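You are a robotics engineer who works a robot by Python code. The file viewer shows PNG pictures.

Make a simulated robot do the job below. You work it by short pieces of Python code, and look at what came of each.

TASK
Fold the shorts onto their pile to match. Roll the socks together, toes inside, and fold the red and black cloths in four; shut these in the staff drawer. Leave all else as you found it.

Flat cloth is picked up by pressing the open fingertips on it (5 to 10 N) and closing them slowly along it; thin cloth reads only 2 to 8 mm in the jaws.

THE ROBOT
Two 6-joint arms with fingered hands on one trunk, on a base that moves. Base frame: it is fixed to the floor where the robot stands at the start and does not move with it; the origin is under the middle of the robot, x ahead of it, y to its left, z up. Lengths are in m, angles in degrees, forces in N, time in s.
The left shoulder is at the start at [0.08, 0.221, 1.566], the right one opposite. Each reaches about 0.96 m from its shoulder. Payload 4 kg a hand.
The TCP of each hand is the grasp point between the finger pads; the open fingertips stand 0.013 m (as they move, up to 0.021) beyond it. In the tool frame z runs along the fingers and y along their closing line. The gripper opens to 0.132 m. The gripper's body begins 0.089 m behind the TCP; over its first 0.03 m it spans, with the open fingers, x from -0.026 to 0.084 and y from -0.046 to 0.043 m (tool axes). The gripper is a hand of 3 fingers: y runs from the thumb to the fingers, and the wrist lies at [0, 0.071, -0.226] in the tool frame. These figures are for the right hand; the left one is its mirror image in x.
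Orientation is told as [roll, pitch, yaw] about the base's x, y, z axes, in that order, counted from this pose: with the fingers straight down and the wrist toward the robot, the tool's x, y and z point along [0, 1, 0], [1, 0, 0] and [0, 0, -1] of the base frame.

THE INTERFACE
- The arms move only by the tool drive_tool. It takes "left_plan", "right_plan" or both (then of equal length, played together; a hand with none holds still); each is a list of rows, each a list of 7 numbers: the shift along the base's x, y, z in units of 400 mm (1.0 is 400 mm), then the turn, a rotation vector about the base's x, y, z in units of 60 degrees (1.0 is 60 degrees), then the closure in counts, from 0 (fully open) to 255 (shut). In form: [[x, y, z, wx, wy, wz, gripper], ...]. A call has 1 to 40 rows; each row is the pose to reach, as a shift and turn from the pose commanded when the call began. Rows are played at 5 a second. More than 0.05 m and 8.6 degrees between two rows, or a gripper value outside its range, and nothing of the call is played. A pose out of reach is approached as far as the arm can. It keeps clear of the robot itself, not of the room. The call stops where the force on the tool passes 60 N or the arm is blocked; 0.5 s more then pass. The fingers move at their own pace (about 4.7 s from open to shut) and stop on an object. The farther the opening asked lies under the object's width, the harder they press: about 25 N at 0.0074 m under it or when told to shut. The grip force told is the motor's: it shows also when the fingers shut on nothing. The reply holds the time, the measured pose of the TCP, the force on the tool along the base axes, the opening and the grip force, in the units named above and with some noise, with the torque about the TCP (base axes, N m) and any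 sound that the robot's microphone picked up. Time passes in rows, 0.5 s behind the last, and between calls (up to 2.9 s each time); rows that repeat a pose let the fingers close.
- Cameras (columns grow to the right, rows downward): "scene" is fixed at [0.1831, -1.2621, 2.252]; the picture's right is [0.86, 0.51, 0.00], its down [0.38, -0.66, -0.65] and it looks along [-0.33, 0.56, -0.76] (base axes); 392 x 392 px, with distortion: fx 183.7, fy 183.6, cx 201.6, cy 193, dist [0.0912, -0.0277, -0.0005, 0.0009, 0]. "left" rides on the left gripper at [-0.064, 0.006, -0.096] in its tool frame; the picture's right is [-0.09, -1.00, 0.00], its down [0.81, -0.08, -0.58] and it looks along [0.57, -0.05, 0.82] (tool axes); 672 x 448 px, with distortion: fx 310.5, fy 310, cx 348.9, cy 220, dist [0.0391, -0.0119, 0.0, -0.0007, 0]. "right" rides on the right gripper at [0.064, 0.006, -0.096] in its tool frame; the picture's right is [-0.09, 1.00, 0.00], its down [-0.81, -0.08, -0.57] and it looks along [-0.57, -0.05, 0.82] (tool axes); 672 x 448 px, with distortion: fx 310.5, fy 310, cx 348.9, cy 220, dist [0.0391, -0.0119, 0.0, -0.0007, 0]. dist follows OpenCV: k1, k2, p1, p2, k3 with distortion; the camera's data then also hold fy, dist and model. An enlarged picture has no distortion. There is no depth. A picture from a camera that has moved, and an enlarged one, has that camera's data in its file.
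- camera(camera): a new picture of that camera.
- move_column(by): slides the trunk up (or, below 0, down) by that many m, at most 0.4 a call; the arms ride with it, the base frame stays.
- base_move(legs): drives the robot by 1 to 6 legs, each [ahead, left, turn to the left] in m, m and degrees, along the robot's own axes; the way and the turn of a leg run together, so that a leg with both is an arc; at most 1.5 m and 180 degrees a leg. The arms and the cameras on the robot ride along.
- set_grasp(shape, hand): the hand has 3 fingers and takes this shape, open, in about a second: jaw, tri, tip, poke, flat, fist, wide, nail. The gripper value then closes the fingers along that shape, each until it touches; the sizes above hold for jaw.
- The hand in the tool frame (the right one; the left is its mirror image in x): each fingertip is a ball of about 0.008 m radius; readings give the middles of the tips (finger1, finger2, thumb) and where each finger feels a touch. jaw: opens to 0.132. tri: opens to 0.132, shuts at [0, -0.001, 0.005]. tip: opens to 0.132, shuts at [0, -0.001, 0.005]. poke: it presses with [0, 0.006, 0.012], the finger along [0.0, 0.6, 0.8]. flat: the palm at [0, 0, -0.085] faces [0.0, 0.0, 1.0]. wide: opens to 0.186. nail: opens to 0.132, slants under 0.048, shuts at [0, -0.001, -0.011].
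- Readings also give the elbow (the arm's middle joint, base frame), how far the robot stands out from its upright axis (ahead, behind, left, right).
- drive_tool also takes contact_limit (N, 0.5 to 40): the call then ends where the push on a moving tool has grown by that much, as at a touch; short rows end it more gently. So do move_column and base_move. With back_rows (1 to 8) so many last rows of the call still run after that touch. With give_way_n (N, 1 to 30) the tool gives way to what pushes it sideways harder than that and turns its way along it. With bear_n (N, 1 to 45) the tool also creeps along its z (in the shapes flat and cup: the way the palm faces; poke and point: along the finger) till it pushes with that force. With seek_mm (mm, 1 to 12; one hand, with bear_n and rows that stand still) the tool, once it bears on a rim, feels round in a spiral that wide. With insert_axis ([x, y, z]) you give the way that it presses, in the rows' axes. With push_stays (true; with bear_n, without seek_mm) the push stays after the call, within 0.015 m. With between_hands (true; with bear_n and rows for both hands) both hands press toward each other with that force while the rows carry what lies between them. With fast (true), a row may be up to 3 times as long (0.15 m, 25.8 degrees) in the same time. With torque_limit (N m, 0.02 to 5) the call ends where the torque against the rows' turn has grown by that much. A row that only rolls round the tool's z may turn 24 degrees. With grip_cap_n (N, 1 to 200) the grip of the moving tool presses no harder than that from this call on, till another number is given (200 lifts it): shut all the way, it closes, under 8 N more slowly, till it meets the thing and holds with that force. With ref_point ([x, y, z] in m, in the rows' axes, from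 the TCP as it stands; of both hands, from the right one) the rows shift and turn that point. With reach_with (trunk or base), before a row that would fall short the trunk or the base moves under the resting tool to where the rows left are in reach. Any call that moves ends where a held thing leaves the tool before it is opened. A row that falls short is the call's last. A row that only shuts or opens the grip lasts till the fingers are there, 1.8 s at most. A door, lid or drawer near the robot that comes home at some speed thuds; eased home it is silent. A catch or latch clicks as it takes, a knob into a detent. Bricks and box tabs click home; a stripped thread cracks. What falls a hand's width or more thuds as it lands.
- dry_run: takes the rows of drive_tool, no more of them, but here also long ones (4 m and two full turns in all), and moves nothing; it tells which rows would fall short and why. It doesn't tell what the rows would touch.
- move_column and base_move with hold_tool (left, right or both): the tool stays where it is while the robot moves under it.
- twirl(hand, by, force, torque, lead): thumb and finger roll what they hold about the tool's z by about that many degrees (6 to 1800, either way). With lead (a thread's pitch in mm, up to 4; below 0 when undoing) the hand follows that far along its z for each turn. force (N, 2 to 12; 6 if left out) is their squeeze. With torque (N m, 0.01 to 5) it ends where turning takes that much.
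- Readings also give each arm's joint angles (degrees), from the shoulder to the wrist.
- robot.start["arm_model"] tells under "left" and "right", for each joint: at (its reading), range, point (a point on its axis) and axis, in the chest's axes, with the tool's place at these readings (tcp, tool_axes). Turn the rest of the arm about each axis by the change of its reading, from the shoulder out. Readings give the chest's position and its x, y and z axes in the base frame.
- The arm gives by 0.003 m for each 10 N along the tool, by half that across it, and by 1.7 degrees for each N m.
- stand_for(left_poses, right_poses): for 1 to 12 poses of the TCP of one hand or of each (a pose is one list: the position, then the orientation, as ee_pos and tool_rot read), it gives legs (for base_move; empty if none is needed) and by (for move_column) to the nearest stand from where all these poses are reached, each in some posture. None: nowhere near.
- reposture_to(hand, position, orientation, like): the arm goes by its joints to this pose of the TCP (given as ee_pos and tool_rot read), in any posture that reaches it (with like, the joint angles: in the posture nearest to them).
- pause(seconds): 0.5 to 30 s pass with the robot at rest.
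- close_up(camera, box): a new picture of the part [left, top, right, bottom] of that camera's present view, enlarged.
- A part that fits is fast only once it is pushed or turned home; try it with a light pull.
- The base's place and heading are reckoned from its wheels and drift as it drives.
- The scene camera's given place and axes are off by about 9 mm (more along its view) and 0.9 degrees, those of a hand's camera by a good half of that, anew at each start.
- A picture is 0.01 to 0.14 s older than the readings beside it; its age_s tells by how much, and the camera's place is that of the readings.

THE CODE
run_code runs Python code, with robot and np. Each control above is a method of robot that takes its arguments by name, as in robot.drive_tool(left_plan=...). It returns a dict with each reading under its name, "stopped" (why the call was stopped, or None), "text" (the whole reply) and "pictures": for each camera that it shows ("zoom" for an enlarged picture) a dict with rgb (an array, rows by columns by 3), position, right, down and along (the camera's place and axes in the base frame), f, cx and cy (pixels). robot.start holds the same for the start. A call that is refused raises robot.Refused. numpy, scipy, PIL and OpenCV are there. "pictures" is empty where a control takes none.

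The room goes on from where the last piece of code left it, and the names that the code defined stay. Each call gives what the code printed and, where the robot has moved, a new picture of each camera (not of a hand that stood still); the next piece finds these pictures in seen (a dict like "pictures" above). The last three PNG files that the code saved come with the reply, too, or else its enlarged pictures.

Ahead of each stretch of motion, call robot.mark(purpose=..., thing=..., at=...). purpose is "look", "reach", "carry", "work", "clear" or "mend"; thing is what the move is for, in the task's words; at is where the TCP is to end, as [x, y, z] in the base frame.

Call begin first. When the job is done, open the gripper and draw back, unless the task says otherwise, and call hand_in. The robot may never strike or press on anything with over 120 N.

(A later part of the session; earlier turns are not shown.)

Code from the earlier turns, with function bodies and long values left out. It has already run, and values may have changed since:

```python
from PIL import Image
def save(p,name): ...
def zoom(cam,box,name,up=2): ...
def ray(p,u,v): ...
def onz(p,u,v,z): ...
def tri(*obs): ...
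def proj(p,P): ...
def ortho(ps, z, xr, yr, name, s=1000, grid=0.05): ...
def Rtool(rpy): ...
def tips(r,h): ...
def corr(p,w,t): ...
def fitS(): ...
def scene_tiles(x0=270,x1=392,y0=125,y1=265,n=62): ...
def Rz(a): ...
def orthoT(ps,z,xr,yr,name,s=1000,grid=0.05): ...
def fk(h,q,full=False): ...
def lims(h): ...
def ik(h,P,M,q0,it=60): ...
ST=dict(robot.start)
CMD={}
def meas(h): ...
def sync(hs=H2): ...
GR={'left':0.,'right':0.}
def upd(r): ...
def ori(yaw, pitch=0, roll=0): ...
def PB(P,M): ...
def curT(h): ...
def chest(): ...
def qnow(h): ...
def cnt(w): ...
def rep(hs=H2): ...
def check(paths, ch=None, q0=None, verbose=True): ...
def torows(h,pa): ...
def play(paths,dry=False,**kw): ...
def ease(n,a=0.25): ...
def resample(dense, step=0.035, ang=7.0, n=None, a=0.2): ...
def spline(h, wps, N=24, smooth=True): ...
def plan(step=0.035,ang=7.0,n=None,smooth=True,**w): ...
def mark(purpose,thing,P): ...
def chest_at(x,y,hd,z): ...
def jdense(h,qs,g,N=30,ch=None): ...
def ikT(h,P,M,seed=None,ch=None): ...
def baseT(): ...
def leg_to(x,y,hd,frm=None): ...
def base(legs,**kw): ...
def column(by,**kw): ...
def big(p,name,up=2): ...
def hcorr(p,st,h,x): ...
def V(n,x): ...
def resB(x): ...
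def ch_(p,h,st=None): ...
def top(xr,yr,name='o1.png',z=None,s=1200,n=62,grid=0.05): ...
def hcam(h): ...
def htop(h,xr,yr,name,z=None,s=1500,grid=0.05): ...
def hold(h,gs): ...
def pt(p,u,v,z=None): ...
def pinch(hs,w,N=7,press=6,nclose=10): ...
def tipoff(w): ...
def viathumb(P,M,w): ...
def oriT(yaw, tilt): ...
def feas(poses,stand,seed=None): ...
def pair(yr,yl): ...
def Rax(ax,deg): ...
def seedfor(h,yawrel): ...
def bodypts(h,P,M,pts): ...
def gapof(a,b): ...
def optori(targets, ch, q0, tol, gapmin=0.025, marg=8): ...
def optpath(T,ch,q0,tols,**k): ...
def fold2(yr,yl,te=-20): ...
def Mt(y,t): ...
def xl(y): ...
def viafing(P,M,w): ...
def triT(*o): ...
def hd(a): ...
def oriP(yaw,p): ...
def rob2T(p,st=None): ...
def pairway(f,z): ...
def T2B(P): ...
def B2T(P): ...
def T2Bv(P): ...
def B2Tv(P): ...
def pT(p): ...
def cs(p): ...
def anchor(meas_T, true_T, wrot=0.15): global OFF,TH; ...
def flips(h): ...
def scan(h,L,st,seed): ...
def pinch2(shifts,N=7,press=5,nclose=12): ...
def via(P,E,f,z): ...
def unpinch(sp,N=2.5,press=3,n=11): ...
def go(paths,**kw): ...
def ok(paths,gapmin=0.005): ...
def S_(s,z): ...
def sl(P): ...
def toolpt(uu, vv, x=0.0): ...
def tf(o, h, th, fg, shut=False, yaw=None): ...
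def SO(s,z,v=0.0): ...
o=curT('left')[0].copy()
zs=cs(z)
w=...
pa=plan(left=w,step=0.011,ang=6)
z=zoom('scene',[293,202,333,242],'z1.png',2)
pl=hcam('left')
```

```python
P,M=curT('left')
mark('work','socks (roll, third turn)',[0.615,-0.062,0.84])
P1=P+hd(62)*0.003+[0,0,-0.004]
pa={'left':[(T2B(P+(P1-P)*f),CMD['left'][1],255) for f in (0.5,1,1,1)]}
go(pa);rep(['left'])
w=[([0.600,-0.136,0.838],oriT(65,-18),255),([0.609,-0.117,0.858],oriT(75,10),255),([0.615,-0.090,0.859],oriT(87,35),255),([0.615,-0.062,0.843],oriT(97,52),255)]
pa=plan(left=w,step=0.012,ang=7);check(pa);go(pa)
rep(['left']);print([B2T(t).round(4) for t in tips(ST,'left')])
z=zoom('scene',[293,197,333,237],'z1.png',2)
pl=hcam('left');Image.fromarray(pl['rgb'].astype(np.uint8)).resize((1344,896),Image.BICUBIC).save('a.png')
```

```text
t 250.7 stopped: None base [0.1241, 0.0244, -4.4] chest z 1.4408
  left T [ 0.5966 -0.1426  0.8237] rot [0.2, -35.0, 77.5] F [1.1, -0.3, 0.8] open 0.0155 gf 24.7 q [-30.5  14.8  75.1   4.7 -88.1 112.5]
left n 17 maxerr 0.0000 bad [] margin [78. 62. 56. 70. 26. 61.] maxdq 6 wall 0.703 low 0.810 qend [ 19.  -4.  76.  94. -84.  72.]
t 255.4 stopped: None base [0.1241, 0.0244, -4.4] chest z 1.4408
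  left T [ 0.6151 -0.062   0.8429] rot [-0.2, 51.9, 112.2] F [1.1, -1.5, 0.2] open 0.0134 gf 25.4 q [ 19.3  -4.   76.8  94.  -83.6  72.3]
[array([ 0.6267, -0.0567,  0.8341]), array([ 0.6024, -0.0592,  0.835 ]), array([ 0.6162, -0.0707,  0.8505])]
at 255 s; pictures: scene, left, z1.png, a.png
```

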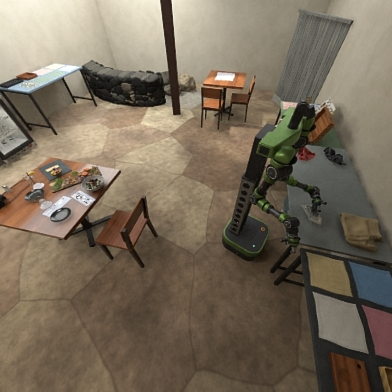

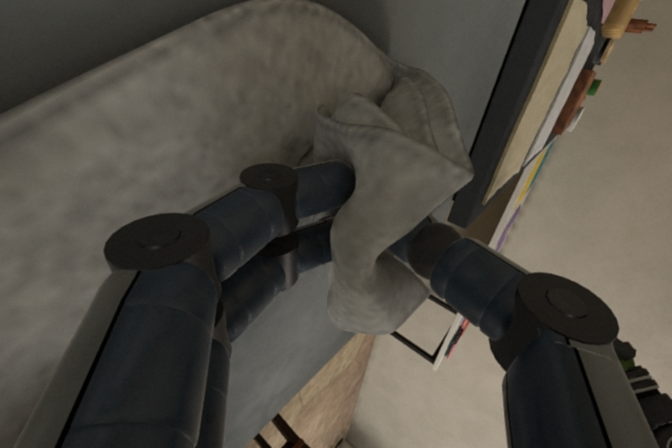

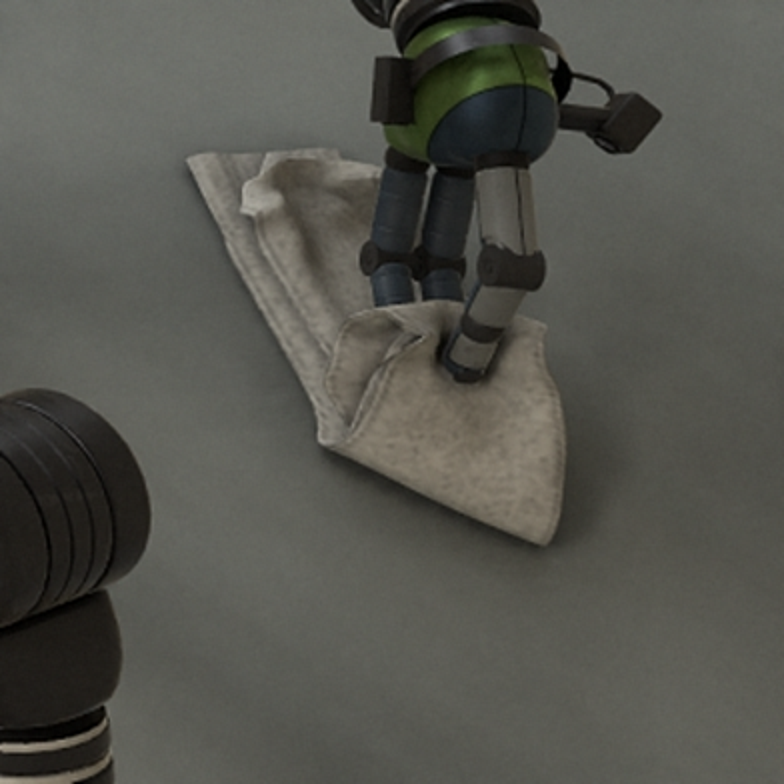

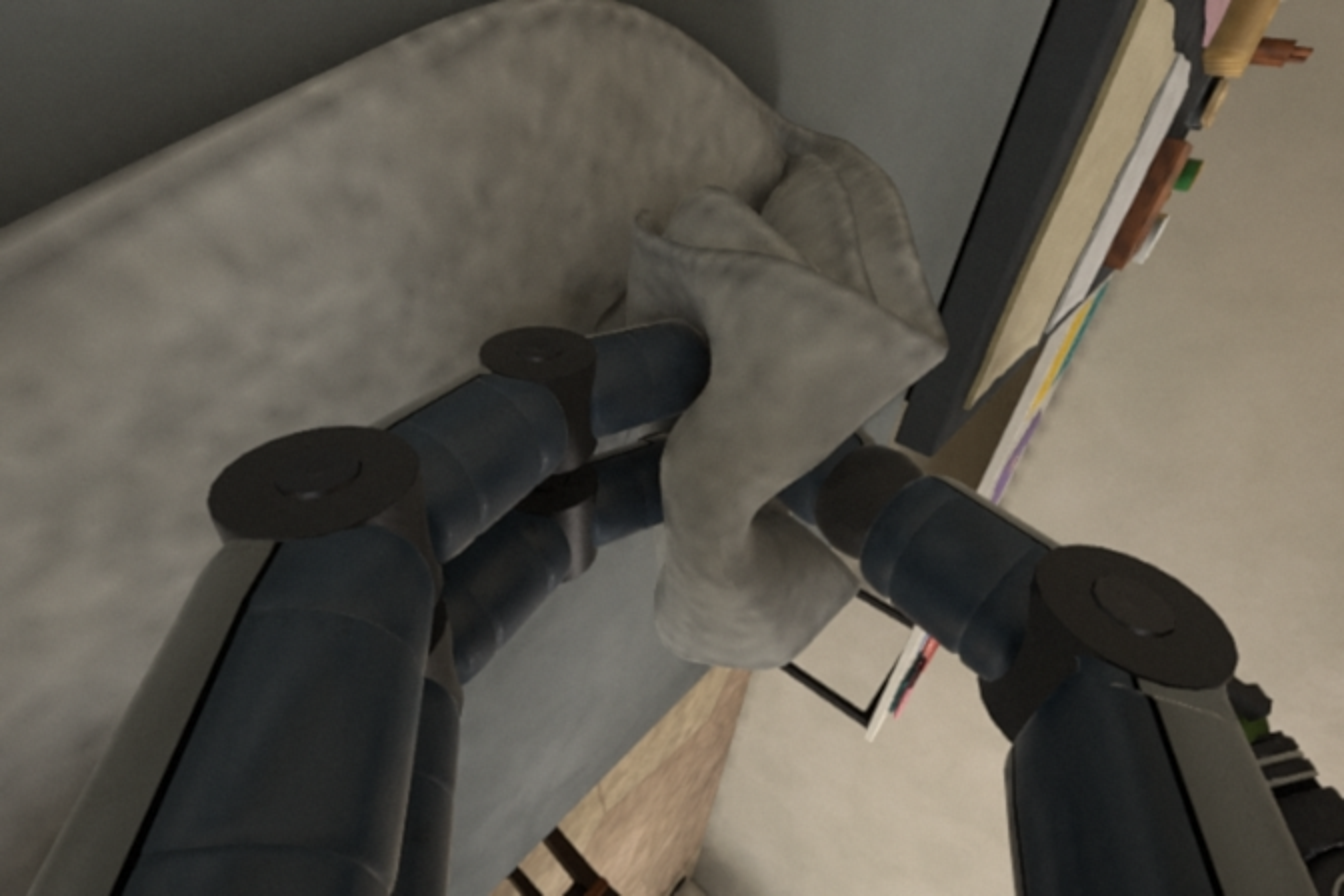

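```python
def quant(paths):
    out={}
    for h,pa in paths.items():
        last=GR[h];gend=pa[-1][2];o_=[]
        for P,M,g in pa:
            if abs(g-last)>=6.5 or (g==255 and last!=255):
                last=gend if abs(gend-g)<6.5 else g
            o_.append((P,M,last))
        out[h]=o_
    return out
o2=np.array([0.614,-0.062,0]);h2=100
mark('work','socks (lay the turn down)',o2+hd(h2)*0.045+[0,0,0.84])
w=[(o2+hd(h2)*0.013+[0,0,0.837],oriT(h2,52),255),tf(o2,h2,(0.010,0.842),(0.040,0.826)),tf(o2,h2,(0.018,0.835),(0.068,0.831)),tf(o2,h2,(0.021,0.827),(0.079,0.845))]
pa=quant(plan(left=w,step=0.009,ang=7));check(pa);go(pa)
rep(['left']);print([B2T(t).round(4) for t in tips(ST,'left')])
z=zoom('scene',[293,197,333,237],'z1.png',2)
pl=hcam('left');Image.fromarray(pl['rgb'].astype(np.uint8)).resize((1344,896),Image.BICUBIC).save('a.png')
```

```text
left n 14 maxerr 0.0001 bad [] margin [86. 58. 46. 69. 31. 45.] maxdq 8 wall 0.693 low 0.805 qend [ -7.   1.  97.  18. -84. 127.]
t 259.5 stopped: None base [0.1241, 0.0244, -4.4] chest z 1.4408
  left T [ 0.6058 -0.014   0.8399] rot [0.0, -17.3, 115.4] F [0.2, 0.9, 2.0] open 0.0421 gf 0.0 q [ -6.9   0.6  97.5  18.2 -84.3 127. ]
[array([0.6123, 0.017 , 0.8429]), array([0.5896, 0.0133, 0.843 ]), array([ 0.6109, -0.0419,  0.8271])]
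at 259 s; pictures: scene, left, z1.png, a.png
```

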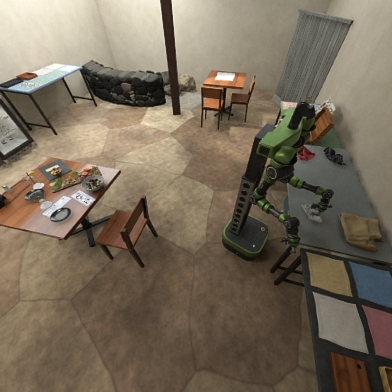

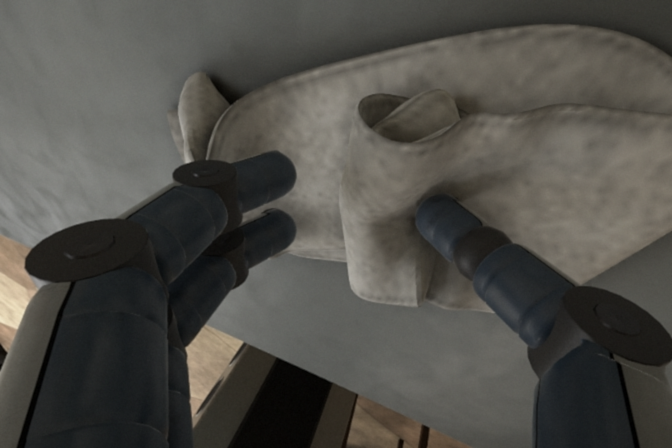

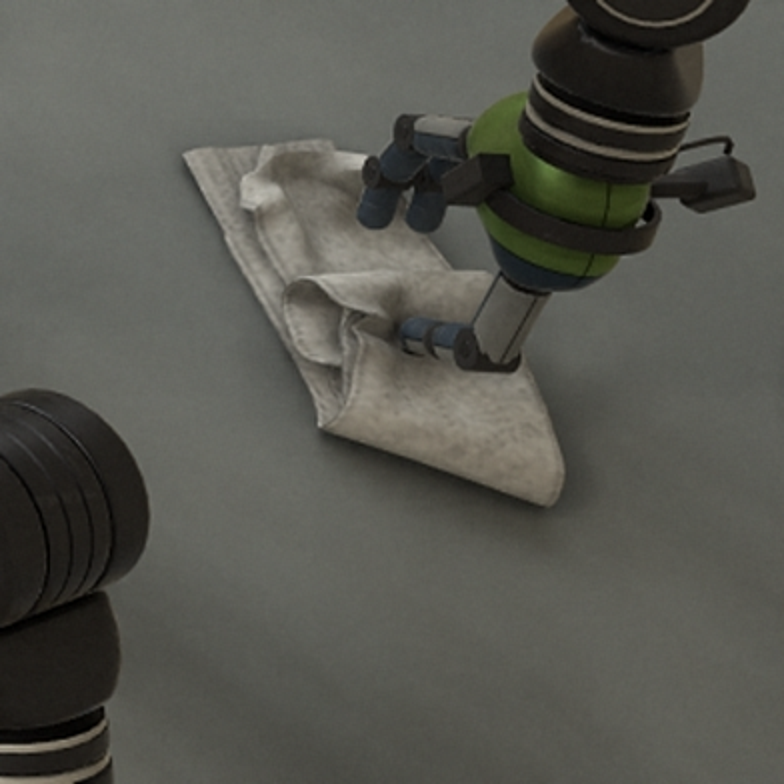

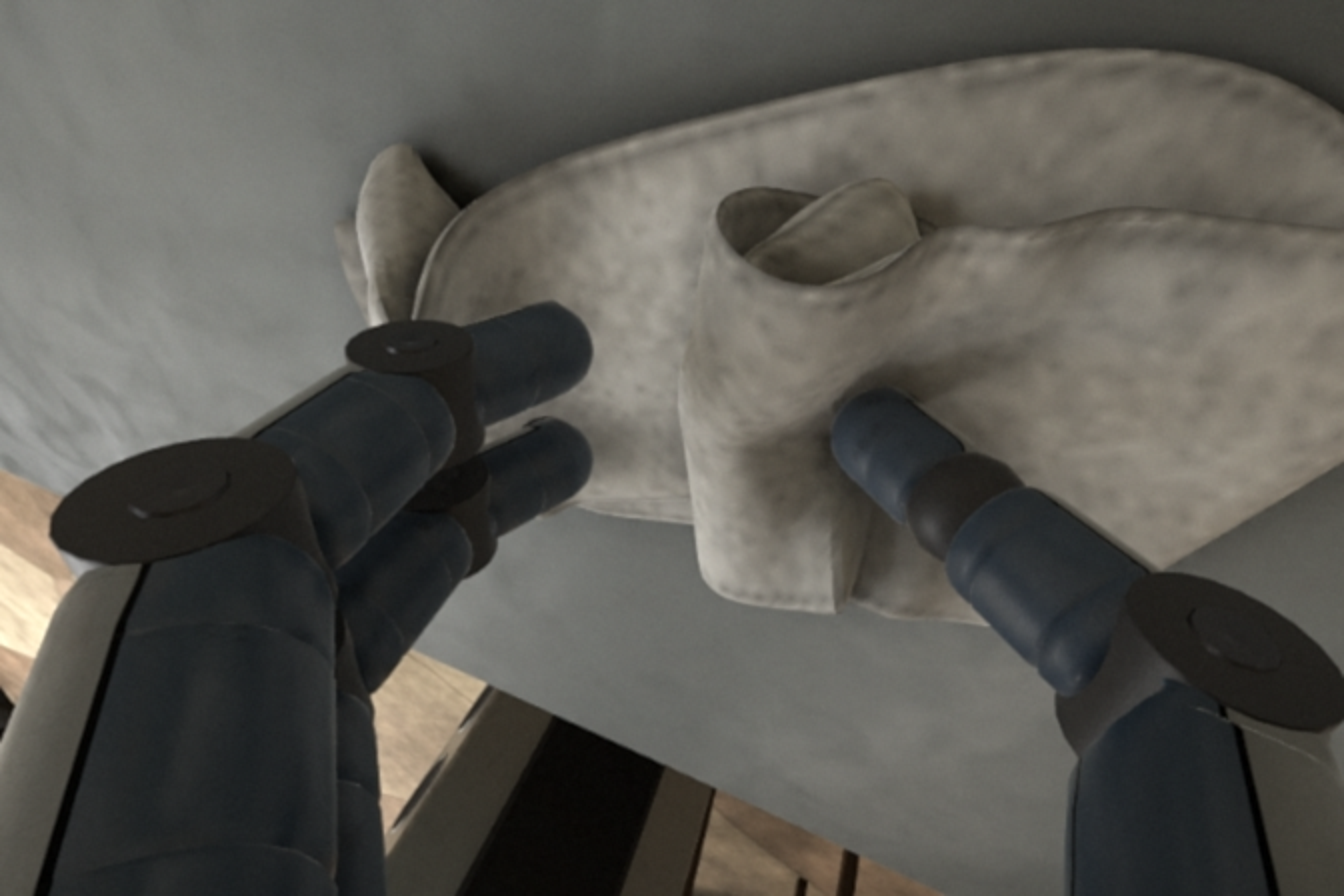

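```python
z=zoom('scene',[305,207,323,225],'z1.png',2)
zl=zoom('left',[320,60,520,190],'a.png',2)
print(ST['left_ft_force'])
```

```text
[0.2, 0.9, 2.0]
at 259 s; pictures: z1.png, a.png
```

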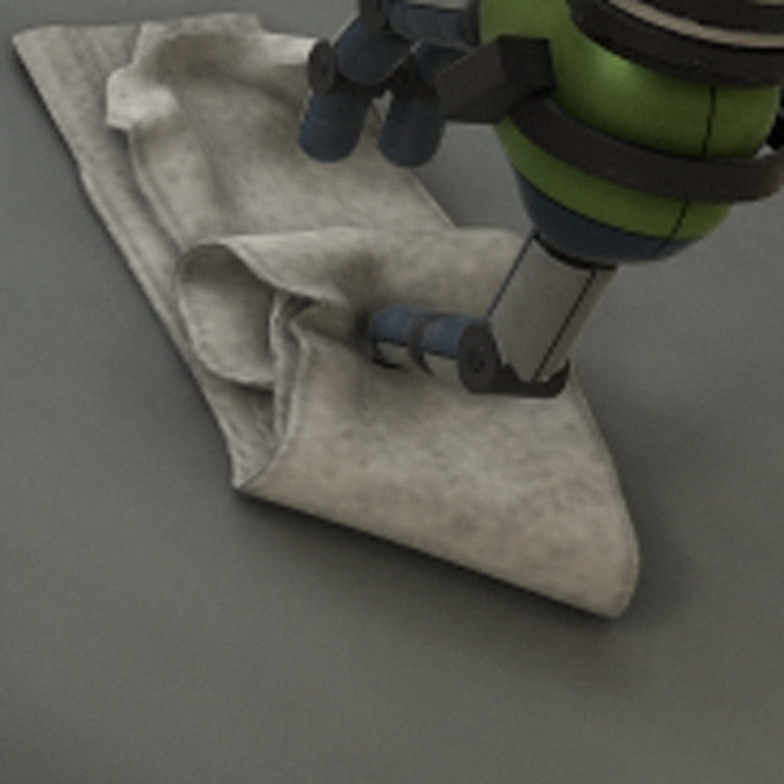

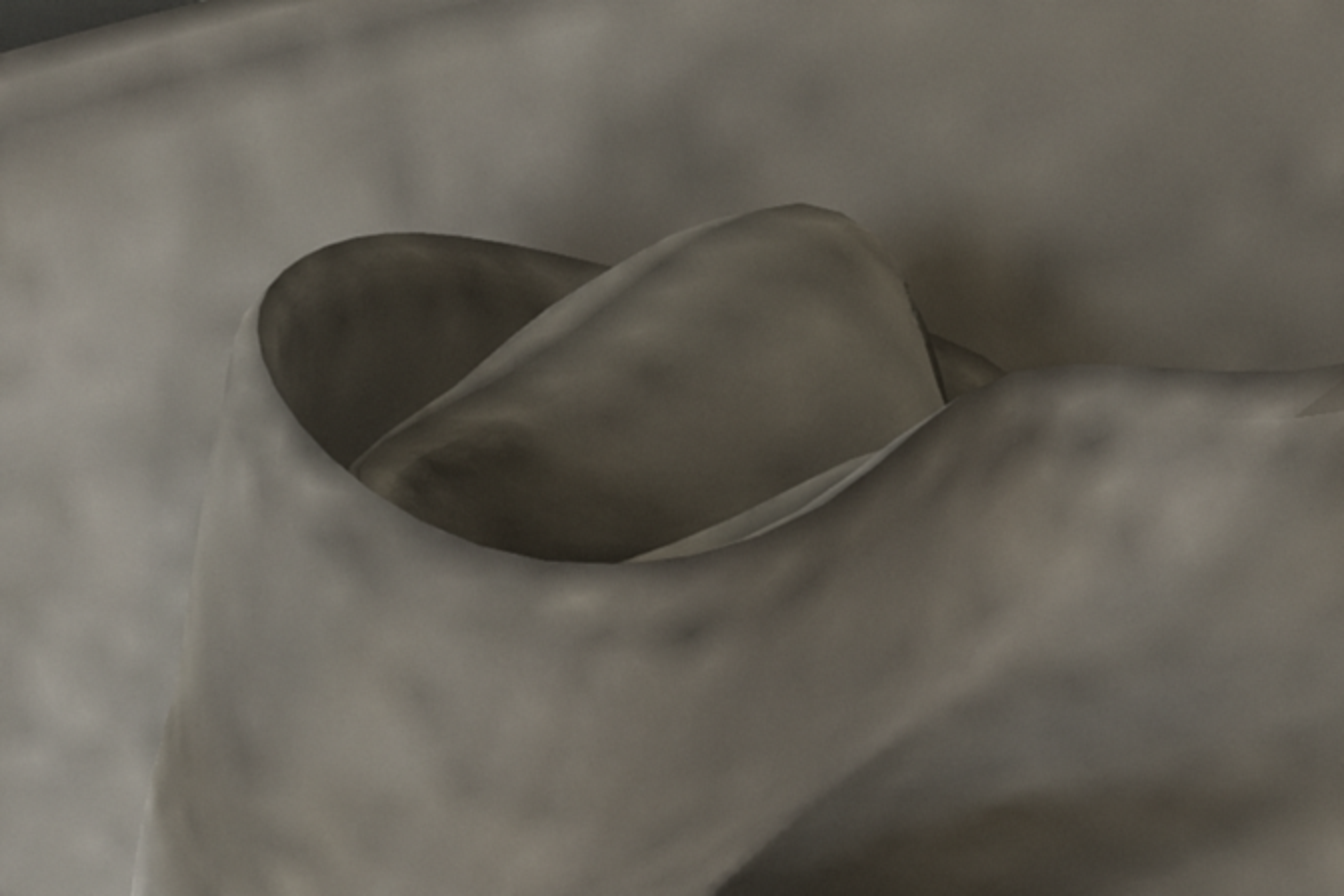

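```python
w=[tf(o2,h2,(0.020,0.848),(0.078,0.868)),tf(o2+[0.002,0,0],96,(-0.005,0.868),(0.052,0.895)),tf(o2+[0.002,0,0],92,(-0.072,0.856),(-0.016,0.893))]
mark('reach','socks (roll, fourth turn)',w[-1][0])
go(quant(plan(left=w,step=0.015,ang=7)))
rep(['left']);print([B2T(t).round(4) for t in tips(ST,'left')])
z=zoom('scene',[293,197,333,237],'z1.png',2)
pl=hcam('left');Image.fromarray(pl['rgb'].astype(np.uint8)).resize((1344,896),Image.BICUBIC).save('a.png')
```

```text
t 262.6 stopped: None base [0.1241, 0.0244, -4.4] chest z 1.4408
  left T [ 0.6181 -0.1082  0.8771] rot [0.3, -33.6, 107.5] F [0.9, 1.8, 0.0] open 0.0496 gf 0.0 q [-23.   17.2  81.    4.7 -93.7 135.5]
[array([ 0.6291, -0.0769,  0.8907]), array([ 0.6054, -0.0784,  0.8914]), array([ 0.6187, -0.1345,  0.855 ])]
at 263 s; pictures: scene, left, z1.png, a.png
```

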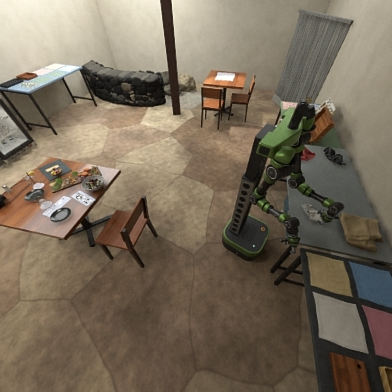

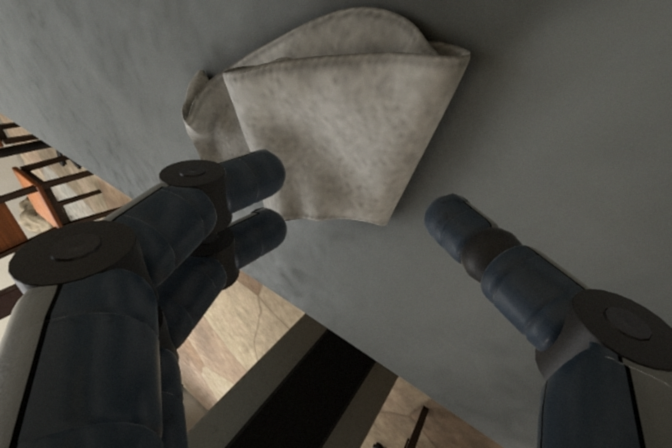

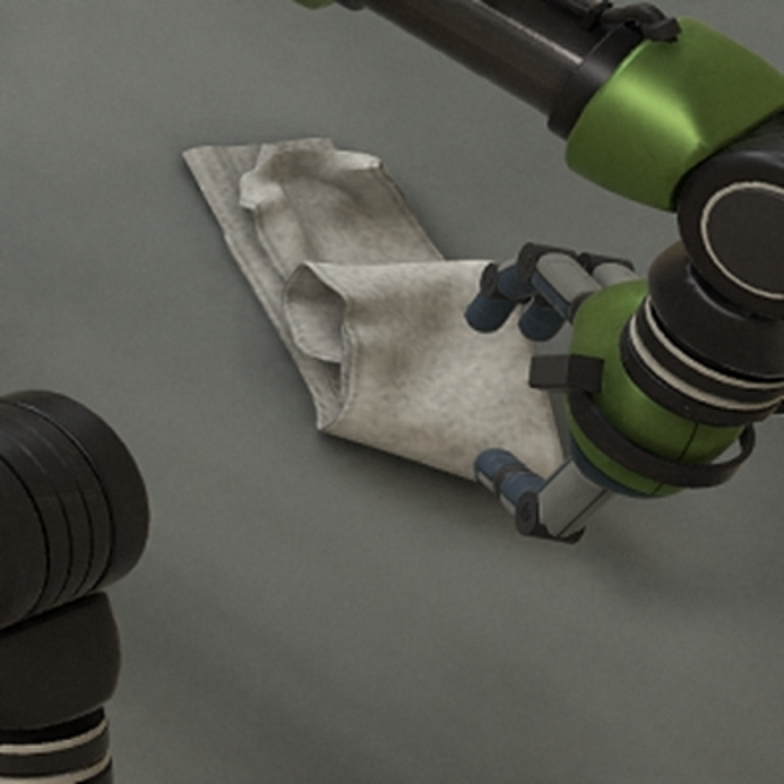

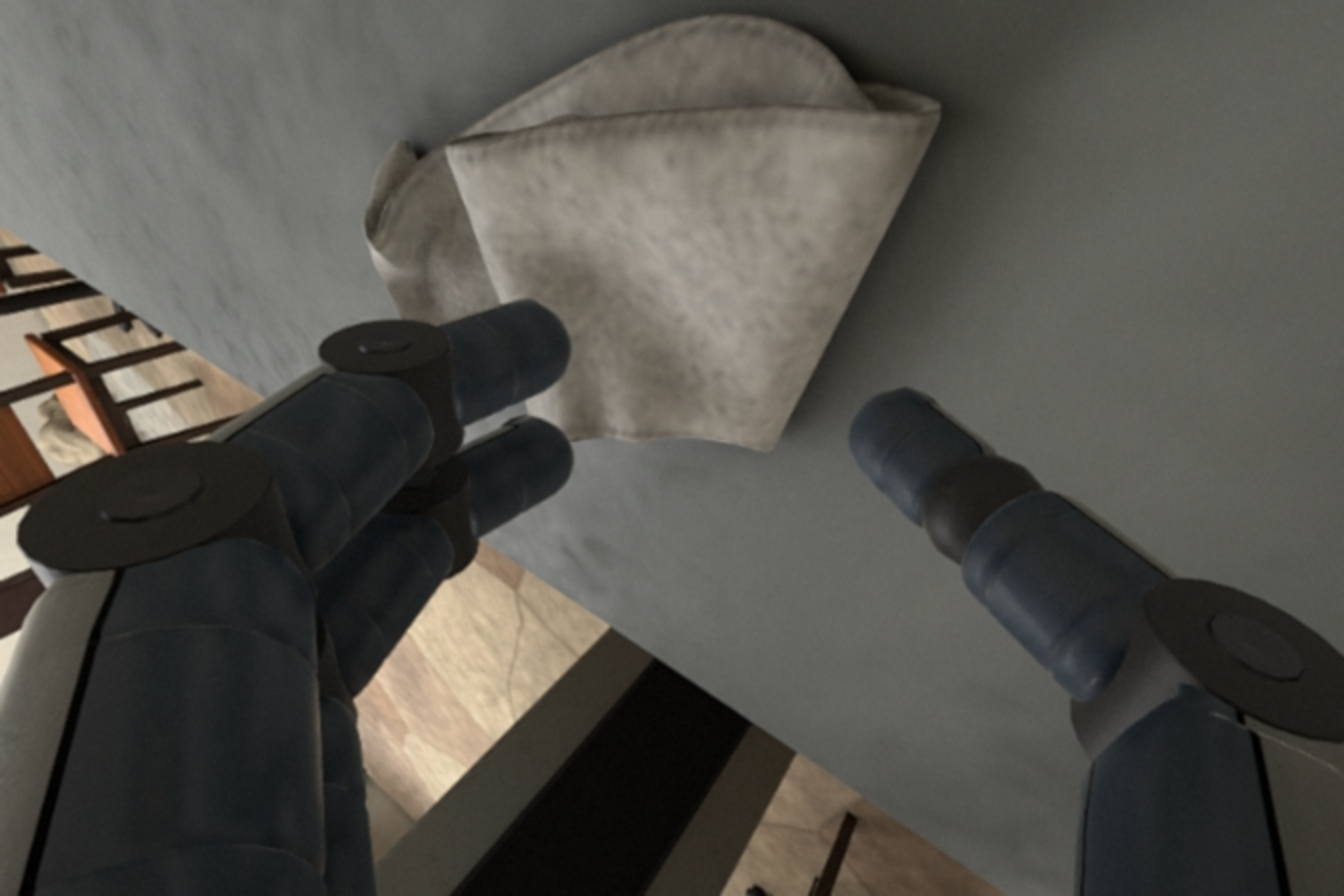

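```python
zs=cs(z)
for n,(a,b) in {'rear inner':((320,432),(772,450)),'front inner':((302,263),(535,420))}.items():
    X,e=triT((zs,*a),(pl,b[0]/2,b[1]/2));print(n,X,e)
for zz in (0.808,0.815): print('rear outer',pt(pl,940/2,105/2,zz),'rear inner',pt(pl,772/2,450/2,zz))
for zz in (0.84,0.85,0.86): print('front outer',pt(pl,448/2,147/2,zz),'front inner',pt(zs,302,263,zz), 'front mid',pt(zs,400,263,zz),pt(pl,500/2,295/2,zz))
print('heel B',pt(pl,720/2,15/2,0.808))
for n,(a,b) in {'cuffA in':(183,152),'cuffA out':(330,139),'cuffB out':(381,163),'cuffB in':(243,180)}.items(): print(n,pt(zs,a,b,0.808))
```

```text
rear inner [ 0.5666 -0.0944  0.808 ] [0.0001, 0.0001]
front inner [ 0.5558 -0.0191  0.8362] [0.0008, 0.0008]
rear outer [ 0.6661 -0.112   0.808 ] rear inner [ 0.5666 -0.0945  0.808 ]
rear outer [ 0.6669 -0.1137  0.815 ] rear inner [ 0.572  -0.0971  0.815 ]
front outer [0.6363 0.0038 0.84  ] front inner [ 0.5542 -0.0215  0.84  ] front mid [ 0.5994 -0.0102  0.84  ] [ 0.5995 -0.0121  0.84  ]
front outer [ 0.6402 -0.0092  0.85  ] front inner [ 0.5491 -0.0302  0.85  ] front mid [ 0.594  -0.0191  0.85  ] [ 0.6065 -0.0237  0.85  ]
front outer [ 0.6441 -0.0223  0.86  ] front inner [ 0.5441 -0.0389  0.86  ] front mid [ 0.5886 -0.0279  0.86  ] [ 0.6135 -0.0354  0.86  ]
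heel B [ 0.6745 -0.0567  0.808 ]
cuffA in [0.5213 0.0642 0.808 ]
cuffA out [0.5933 0.0905 0.808 ]
cuffB out [0.616  0.0807 0.808 ]
cuffB in [0.5483 0.053  0.808 ]
at 263 s; pictures: none, as the robot has not moved
```

```python
o3=np.array([0.598,-0.009,0]);h3=104
w=[tf(o3,102,(-0.092,0.842),(-0.034,0.868)),tf(o3,h3,(-0.084,0.824),(-0.025,0.838)),tf(o3,h3,(-0.078,0.8225),(-0.025,0.832)),tf(o3,h3,(-0.060,0.8215),(-0.026,0.830))]
mark('reach','socks (core of the roll)',w[-1][0])
pa=quant(plan(left=w,step=0.009,ang=6));check(pa);go(pa)
rep(['left']);print([B2T(t).round(4) for t in tips(ST,'left')])
z=zoom('scene',[293,197,333,237],'z1.png',2)
pl=hcam('left');Image.fromarray(pl['rgb'].astype(np.uint8)).resize((1344,896),Image.BICUBIC).save('a.png')
```

```text
left n 11 maxerr 0.0001 bad [] margin [ 85.  68.  53. 144.  22.  34.] maxdq 4 wall 0.703 low 0.845 qend [-10.   3.  93.  19. -78. 133.]
t 265.4 stopped: None base [0.1241, 0.0244, -4.4] chest z 1.4408
  left T [ 0.6095 -0.0512  0.8302] rot [0.0, -14.0, 119.3] F [0.6, 0.4, 1.4] open 0.0199 gf 16.9 q [-10.    2.4  93.8  18.9 -78.1 132.7]
[array([ 0.6176, -0.0379,  0.8314]), array([ 0.5956, -0.0438,  0.8307]), array([ 0.6112, -0.0578,  0.8309])]
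at 266 s; pictures: scene, left, z1.png, a.png
```

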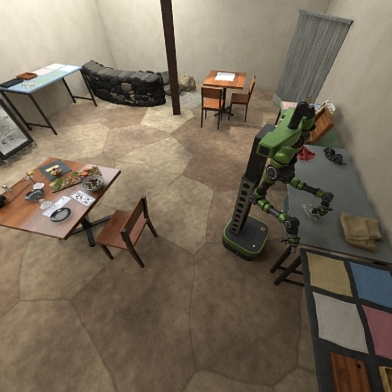

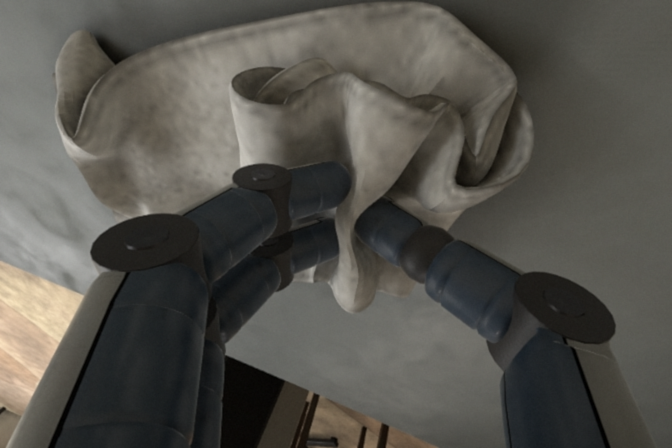

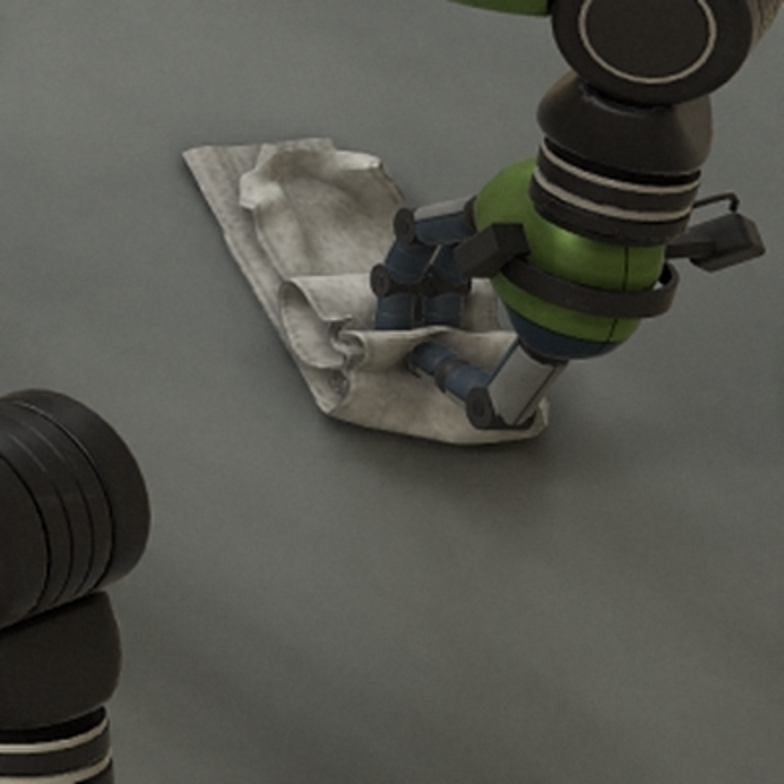

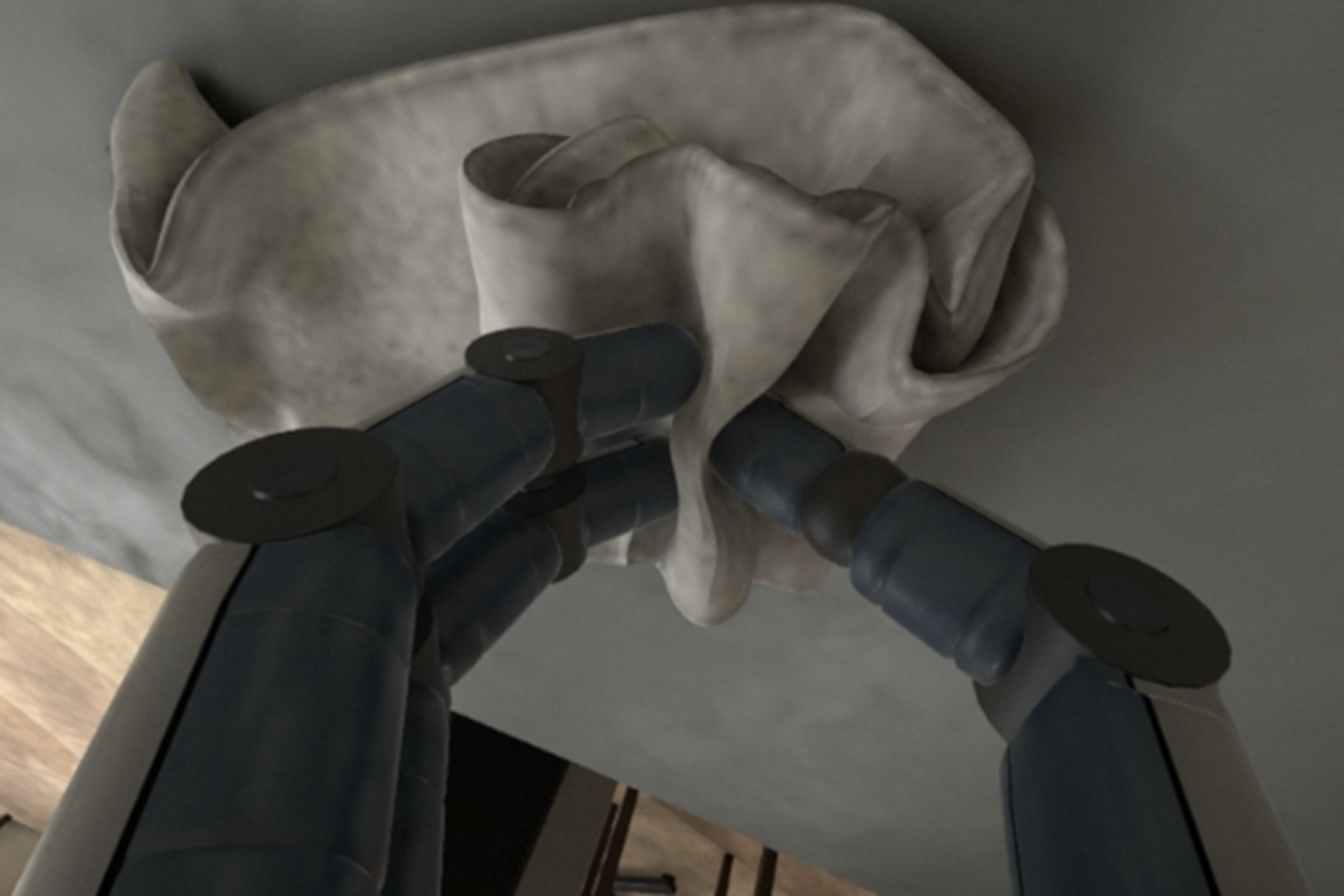

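```python
def O3(t,z,v=0.0): return o3+hd(h3)*t+hd(h3+90)*v+[0,0,z]
mark('work','socks (wind the roll tighter)',O3(-0.022,0.841))
go({'left':hold('left',[255,255])})
w=[(O3(-0.050,0.849),oriT(h3,10),255),(O3(-0.058,0.862),oriT(h3,40),255)]
pa=plan(left=w,step=0.01,ang=7);check(pa);go(pa)
rep(['left']);print([B2T(t).round(4) for t in tips(ST,'left')])
z=zoom('scene',[298,200,330,232],'z1.png',2)
pl=hcam('left');Image.fromarray(pl['rgb'].astype(np.uint8)).resize((1344,896),Image.BICUBIC).save('a.png')
```

```text
left n 10 maxerr 0.0000 bad [] margin [93. 56. 46. 82. 38. 41.] maxdq 8 wall 0.694 low 0.843 qend [ 14. -10.  94.  82. -69.  87.]
t 268.9 stopped: None base [0.1241, 0.0244, -4.4] chest z 1.4408
  left T [ 0.6125 -0.0643  0.8619] rot [0.1, 39.9, 119.3] F [0.6, -0.8, -0.6] open 0.0098 gf 25.2 q [ 13.9 -10.4  94.1  81.5 -69.5  87.1]
[array([ 0.6234, -0.0572,  0.8542]), array([ 0.5997, -0.0637,  0.8544]), array([ 0.6137, -0.0703,  0.8658])]
at 269 s; pictures: scene, left, z1.png, a.png
```

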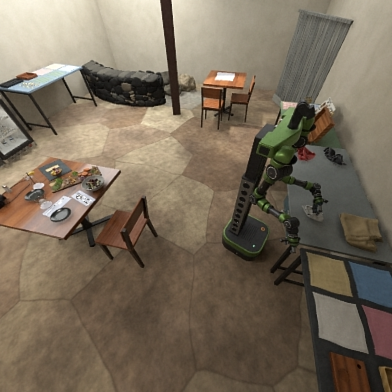

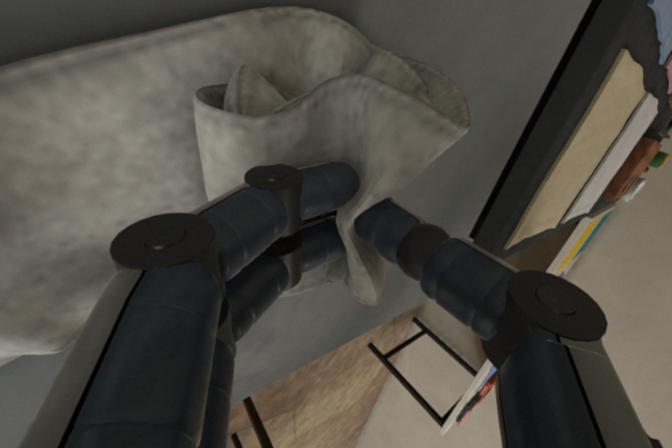

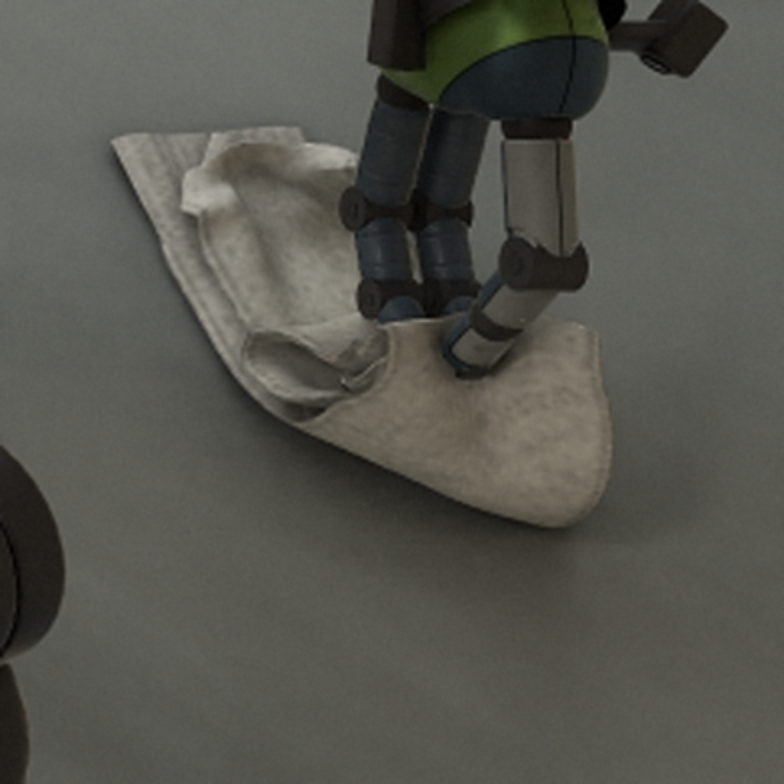

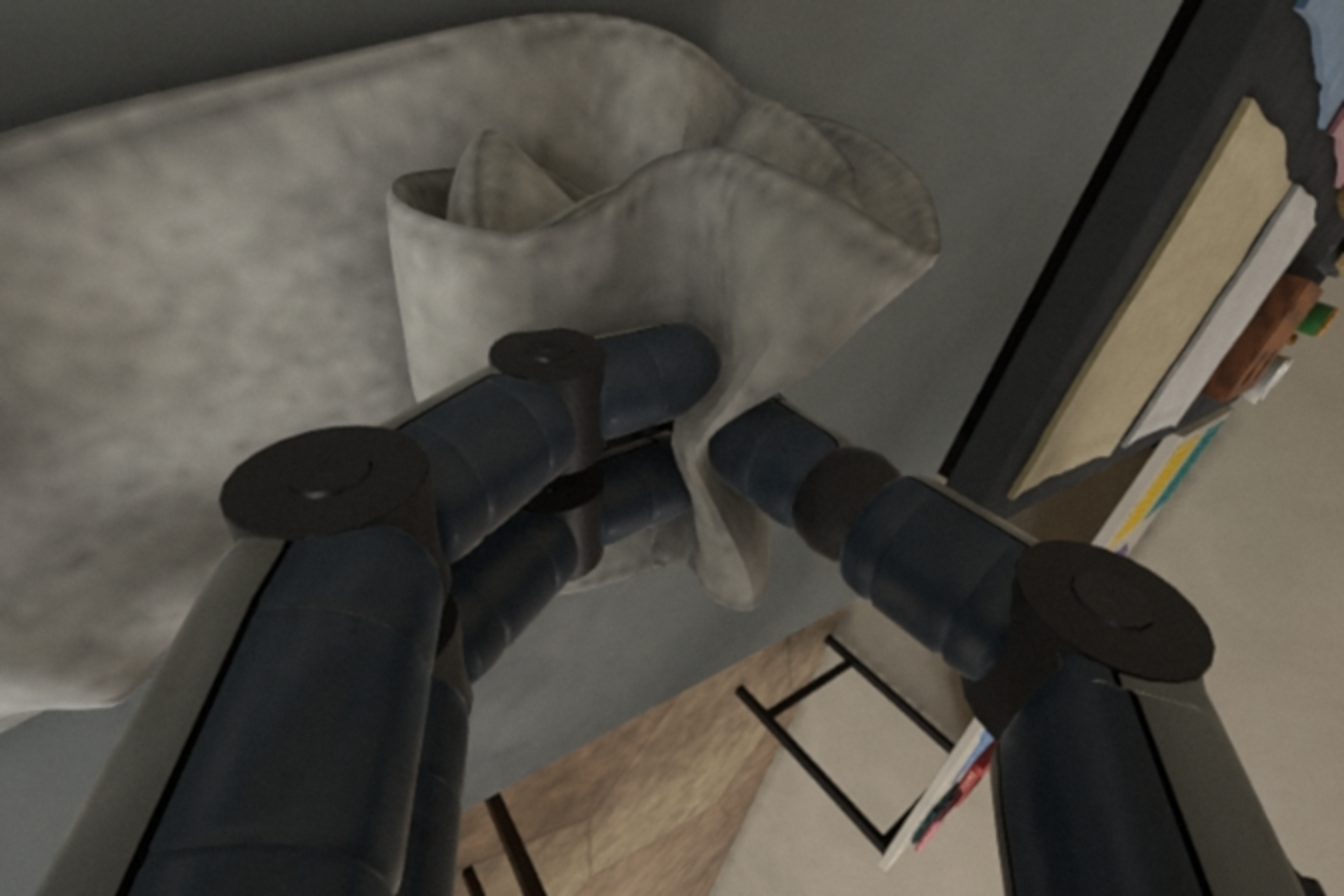

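```python
w=[(O3(-0.045,0.861),oriT(h3,52),255),(O3(-0.018,0.856),oriT(h3,55),255),(O3(0.008,0.848,0.002),oriT(h3+2,55),255)]
pa=plan(left=w,step=0.009,ang=6);check(pa);go(pa)
rep(['left']);print([B2T(t).round(4) for t in tips(ST,'left')])
z=zoom('scene',[298,198,330,230],'z1.png',2)
pl=hcam('left');Image.fromarray(pl['rgb'].astype(np.uint8)).resize((1344,896),Image.BICUBIC).save('a.png')
```

```text
left n 10 maxerr 0.0000 bad [] margin [76. 55. 55. 67. 28. 88.] maxdq 6 wall 0.676 low 0.812 qend [ 31. -11.  82.  96. -87.  71.]
t 271.3 stopped: None base [0.1241, 0.0244, -4.4] chest z 1.4408
  left T [ 0.595  -0.0011  0.8479] rot [0.0, 54.9, 121.3] F [1.4, -3.0, 0.8] open 0.0098 gf 25.1 q [ 31.2 -10.9  82.3  96.1 -87.4  71. ]
[array([0.6056, 0.0036, 0.8404]), array([ 0.5827, -0.003 ,  0.8397]), array([ 0.596 , -0.0059,  0.8533])]
at 271 s; pictures: scene, left, z1.png, a.png
```

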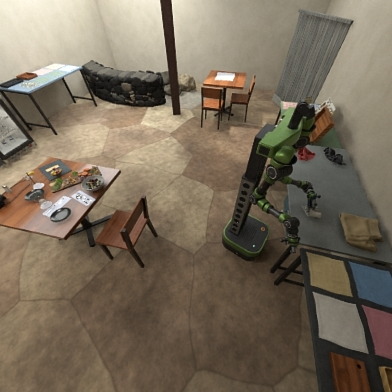

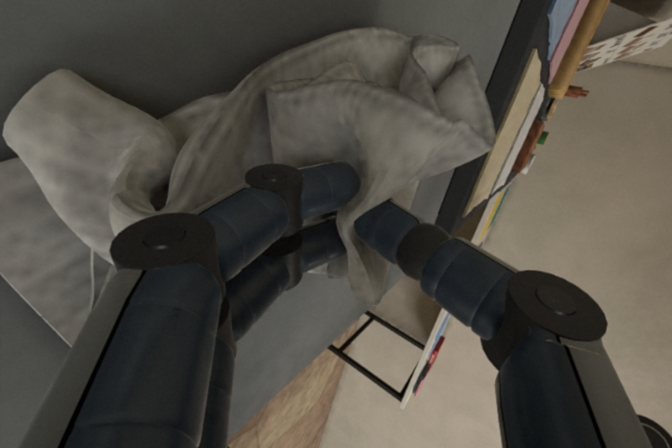

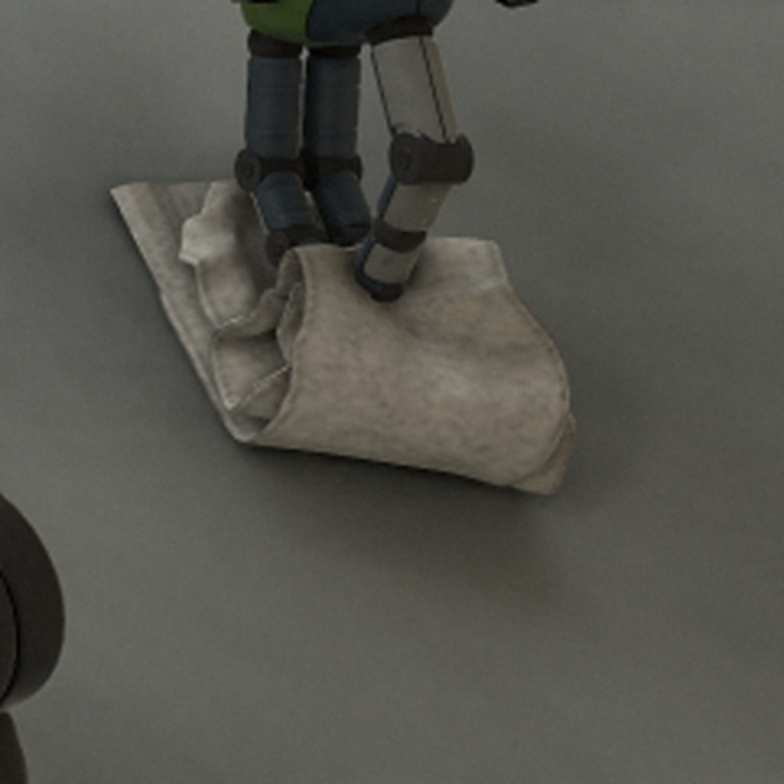

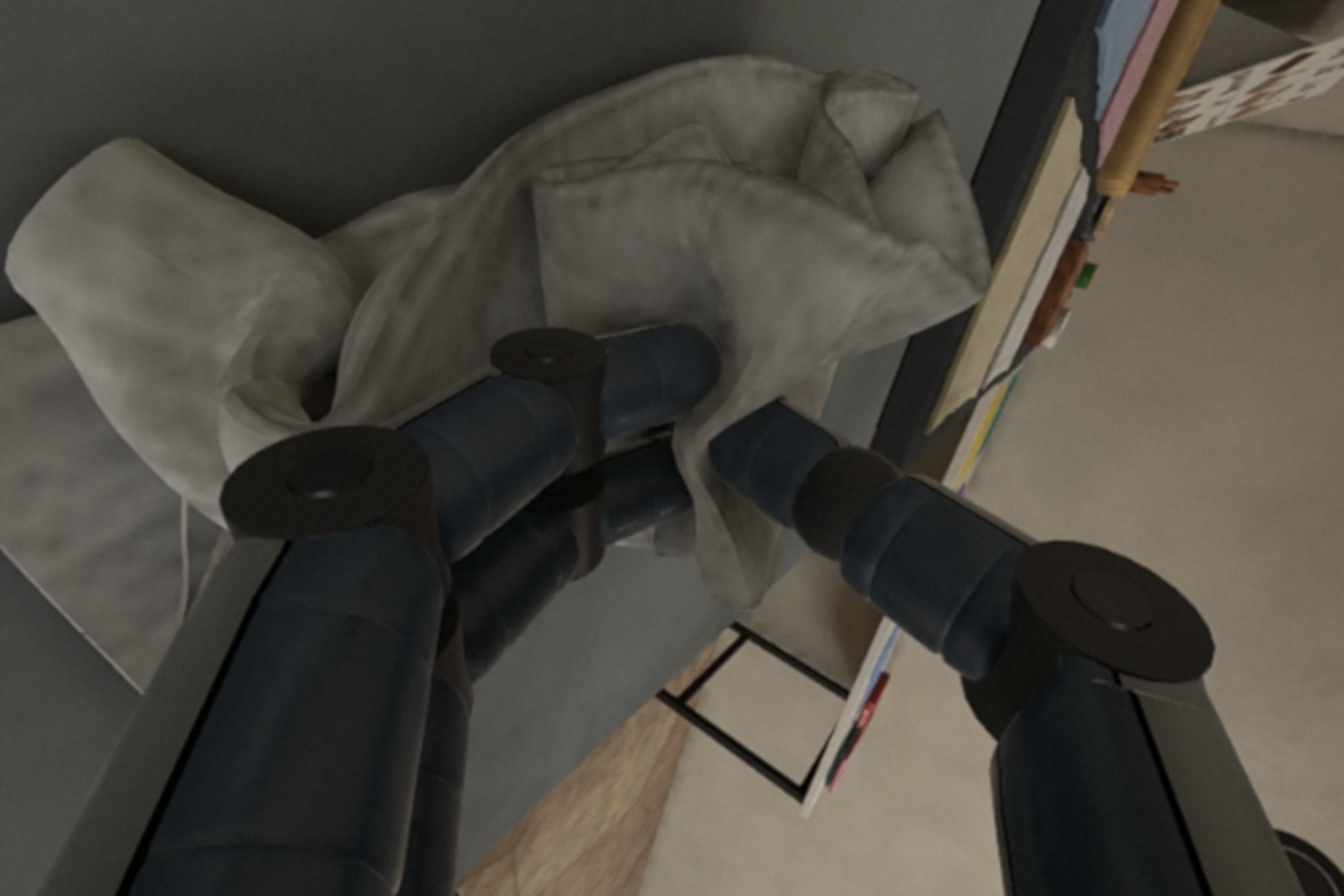

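```python
o4=O3(0,0,0.002);h4=106
w=[(o4+hd(h4)*0.018+[0,0,0.844],oriT(h4,52),255),tf(o4,h4,(0.020,0.849),(0.047,0.840)),tf(o4,h4,(0.026,0.843),(0.070,0.850)),tf(o4,h4,(0.028,0.835),(0.077,0.860))]
mark('work','socks (lay the turn down)',w[-1][0])
pa=quant(plan(left=w,step=0.009,ang=7.5));check(pa);go(pa)
rep(['left'])
z=zoom('scene',[298,196,330,228],'z0.png',2)
w=[tf(o4,h4,(0.026,0.860),(0.076,0.888)),tf(o4,h4,(-0.005,0.882),(0.047,0.912)),tf(o4,h4-4,(-0.075,0.868),(-0.022,0.908))]
mark('reach','socks (roll, last turn)',w[-1][0])
go(quant(plan(left=w,step=0.015,ang=7)))
rep(['left']);print([B2T(t).round(4) for t in tips(ST,'left')])
z=zoom('scene',[298,196,330,228],'z1.png',2)
pl=hcam('left');Image.fromarray(pl['rgb'].astype(np.uint8)).resize((1344,896),Image.BICUBIC).save('a.png')
```

```text
left n 15 maxerr 0.0000 bad [] margin [75. 52. 38. 69. 24. 40.] maxdq 8 wall 0.674 low 0.811 qend [ -6.  -2. 101.  10. -91. 132.]
t 274.7 stopped: None base [0.1241, 0.0244, -4.4] chest z 1.4408
  left T [0.5827 0.0396 0.8521] rot [-0.1, -27.3, 121.3] F [0.6, 1.8, 0.2] open 0.0354 gf 0.1 q [ -5.9  -2.  101.8   9.4 -91.1 132.4]
t 277.4 stopped: None base [0.1241, 0.0244, -4.4] chest z 1.4408
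  left T [ 0.607  -0.0586  0.892 ] rot [0.4, -37.4, 117.3] F [0.5, 2.7, 0.2] open 0.0473 gf 0.0 q [-19.4  13.8  87.4   1.9 -99.3 141.7]
[array([ 0.6125, -0.0279,  0.9062]), array([ 0.5889, -0.0319,  0.9071]), array([ 0.6122, -0.0804,  0.8679])]
at 277 s; pictures: scene, left, z0.png, z1.png, a.png
```

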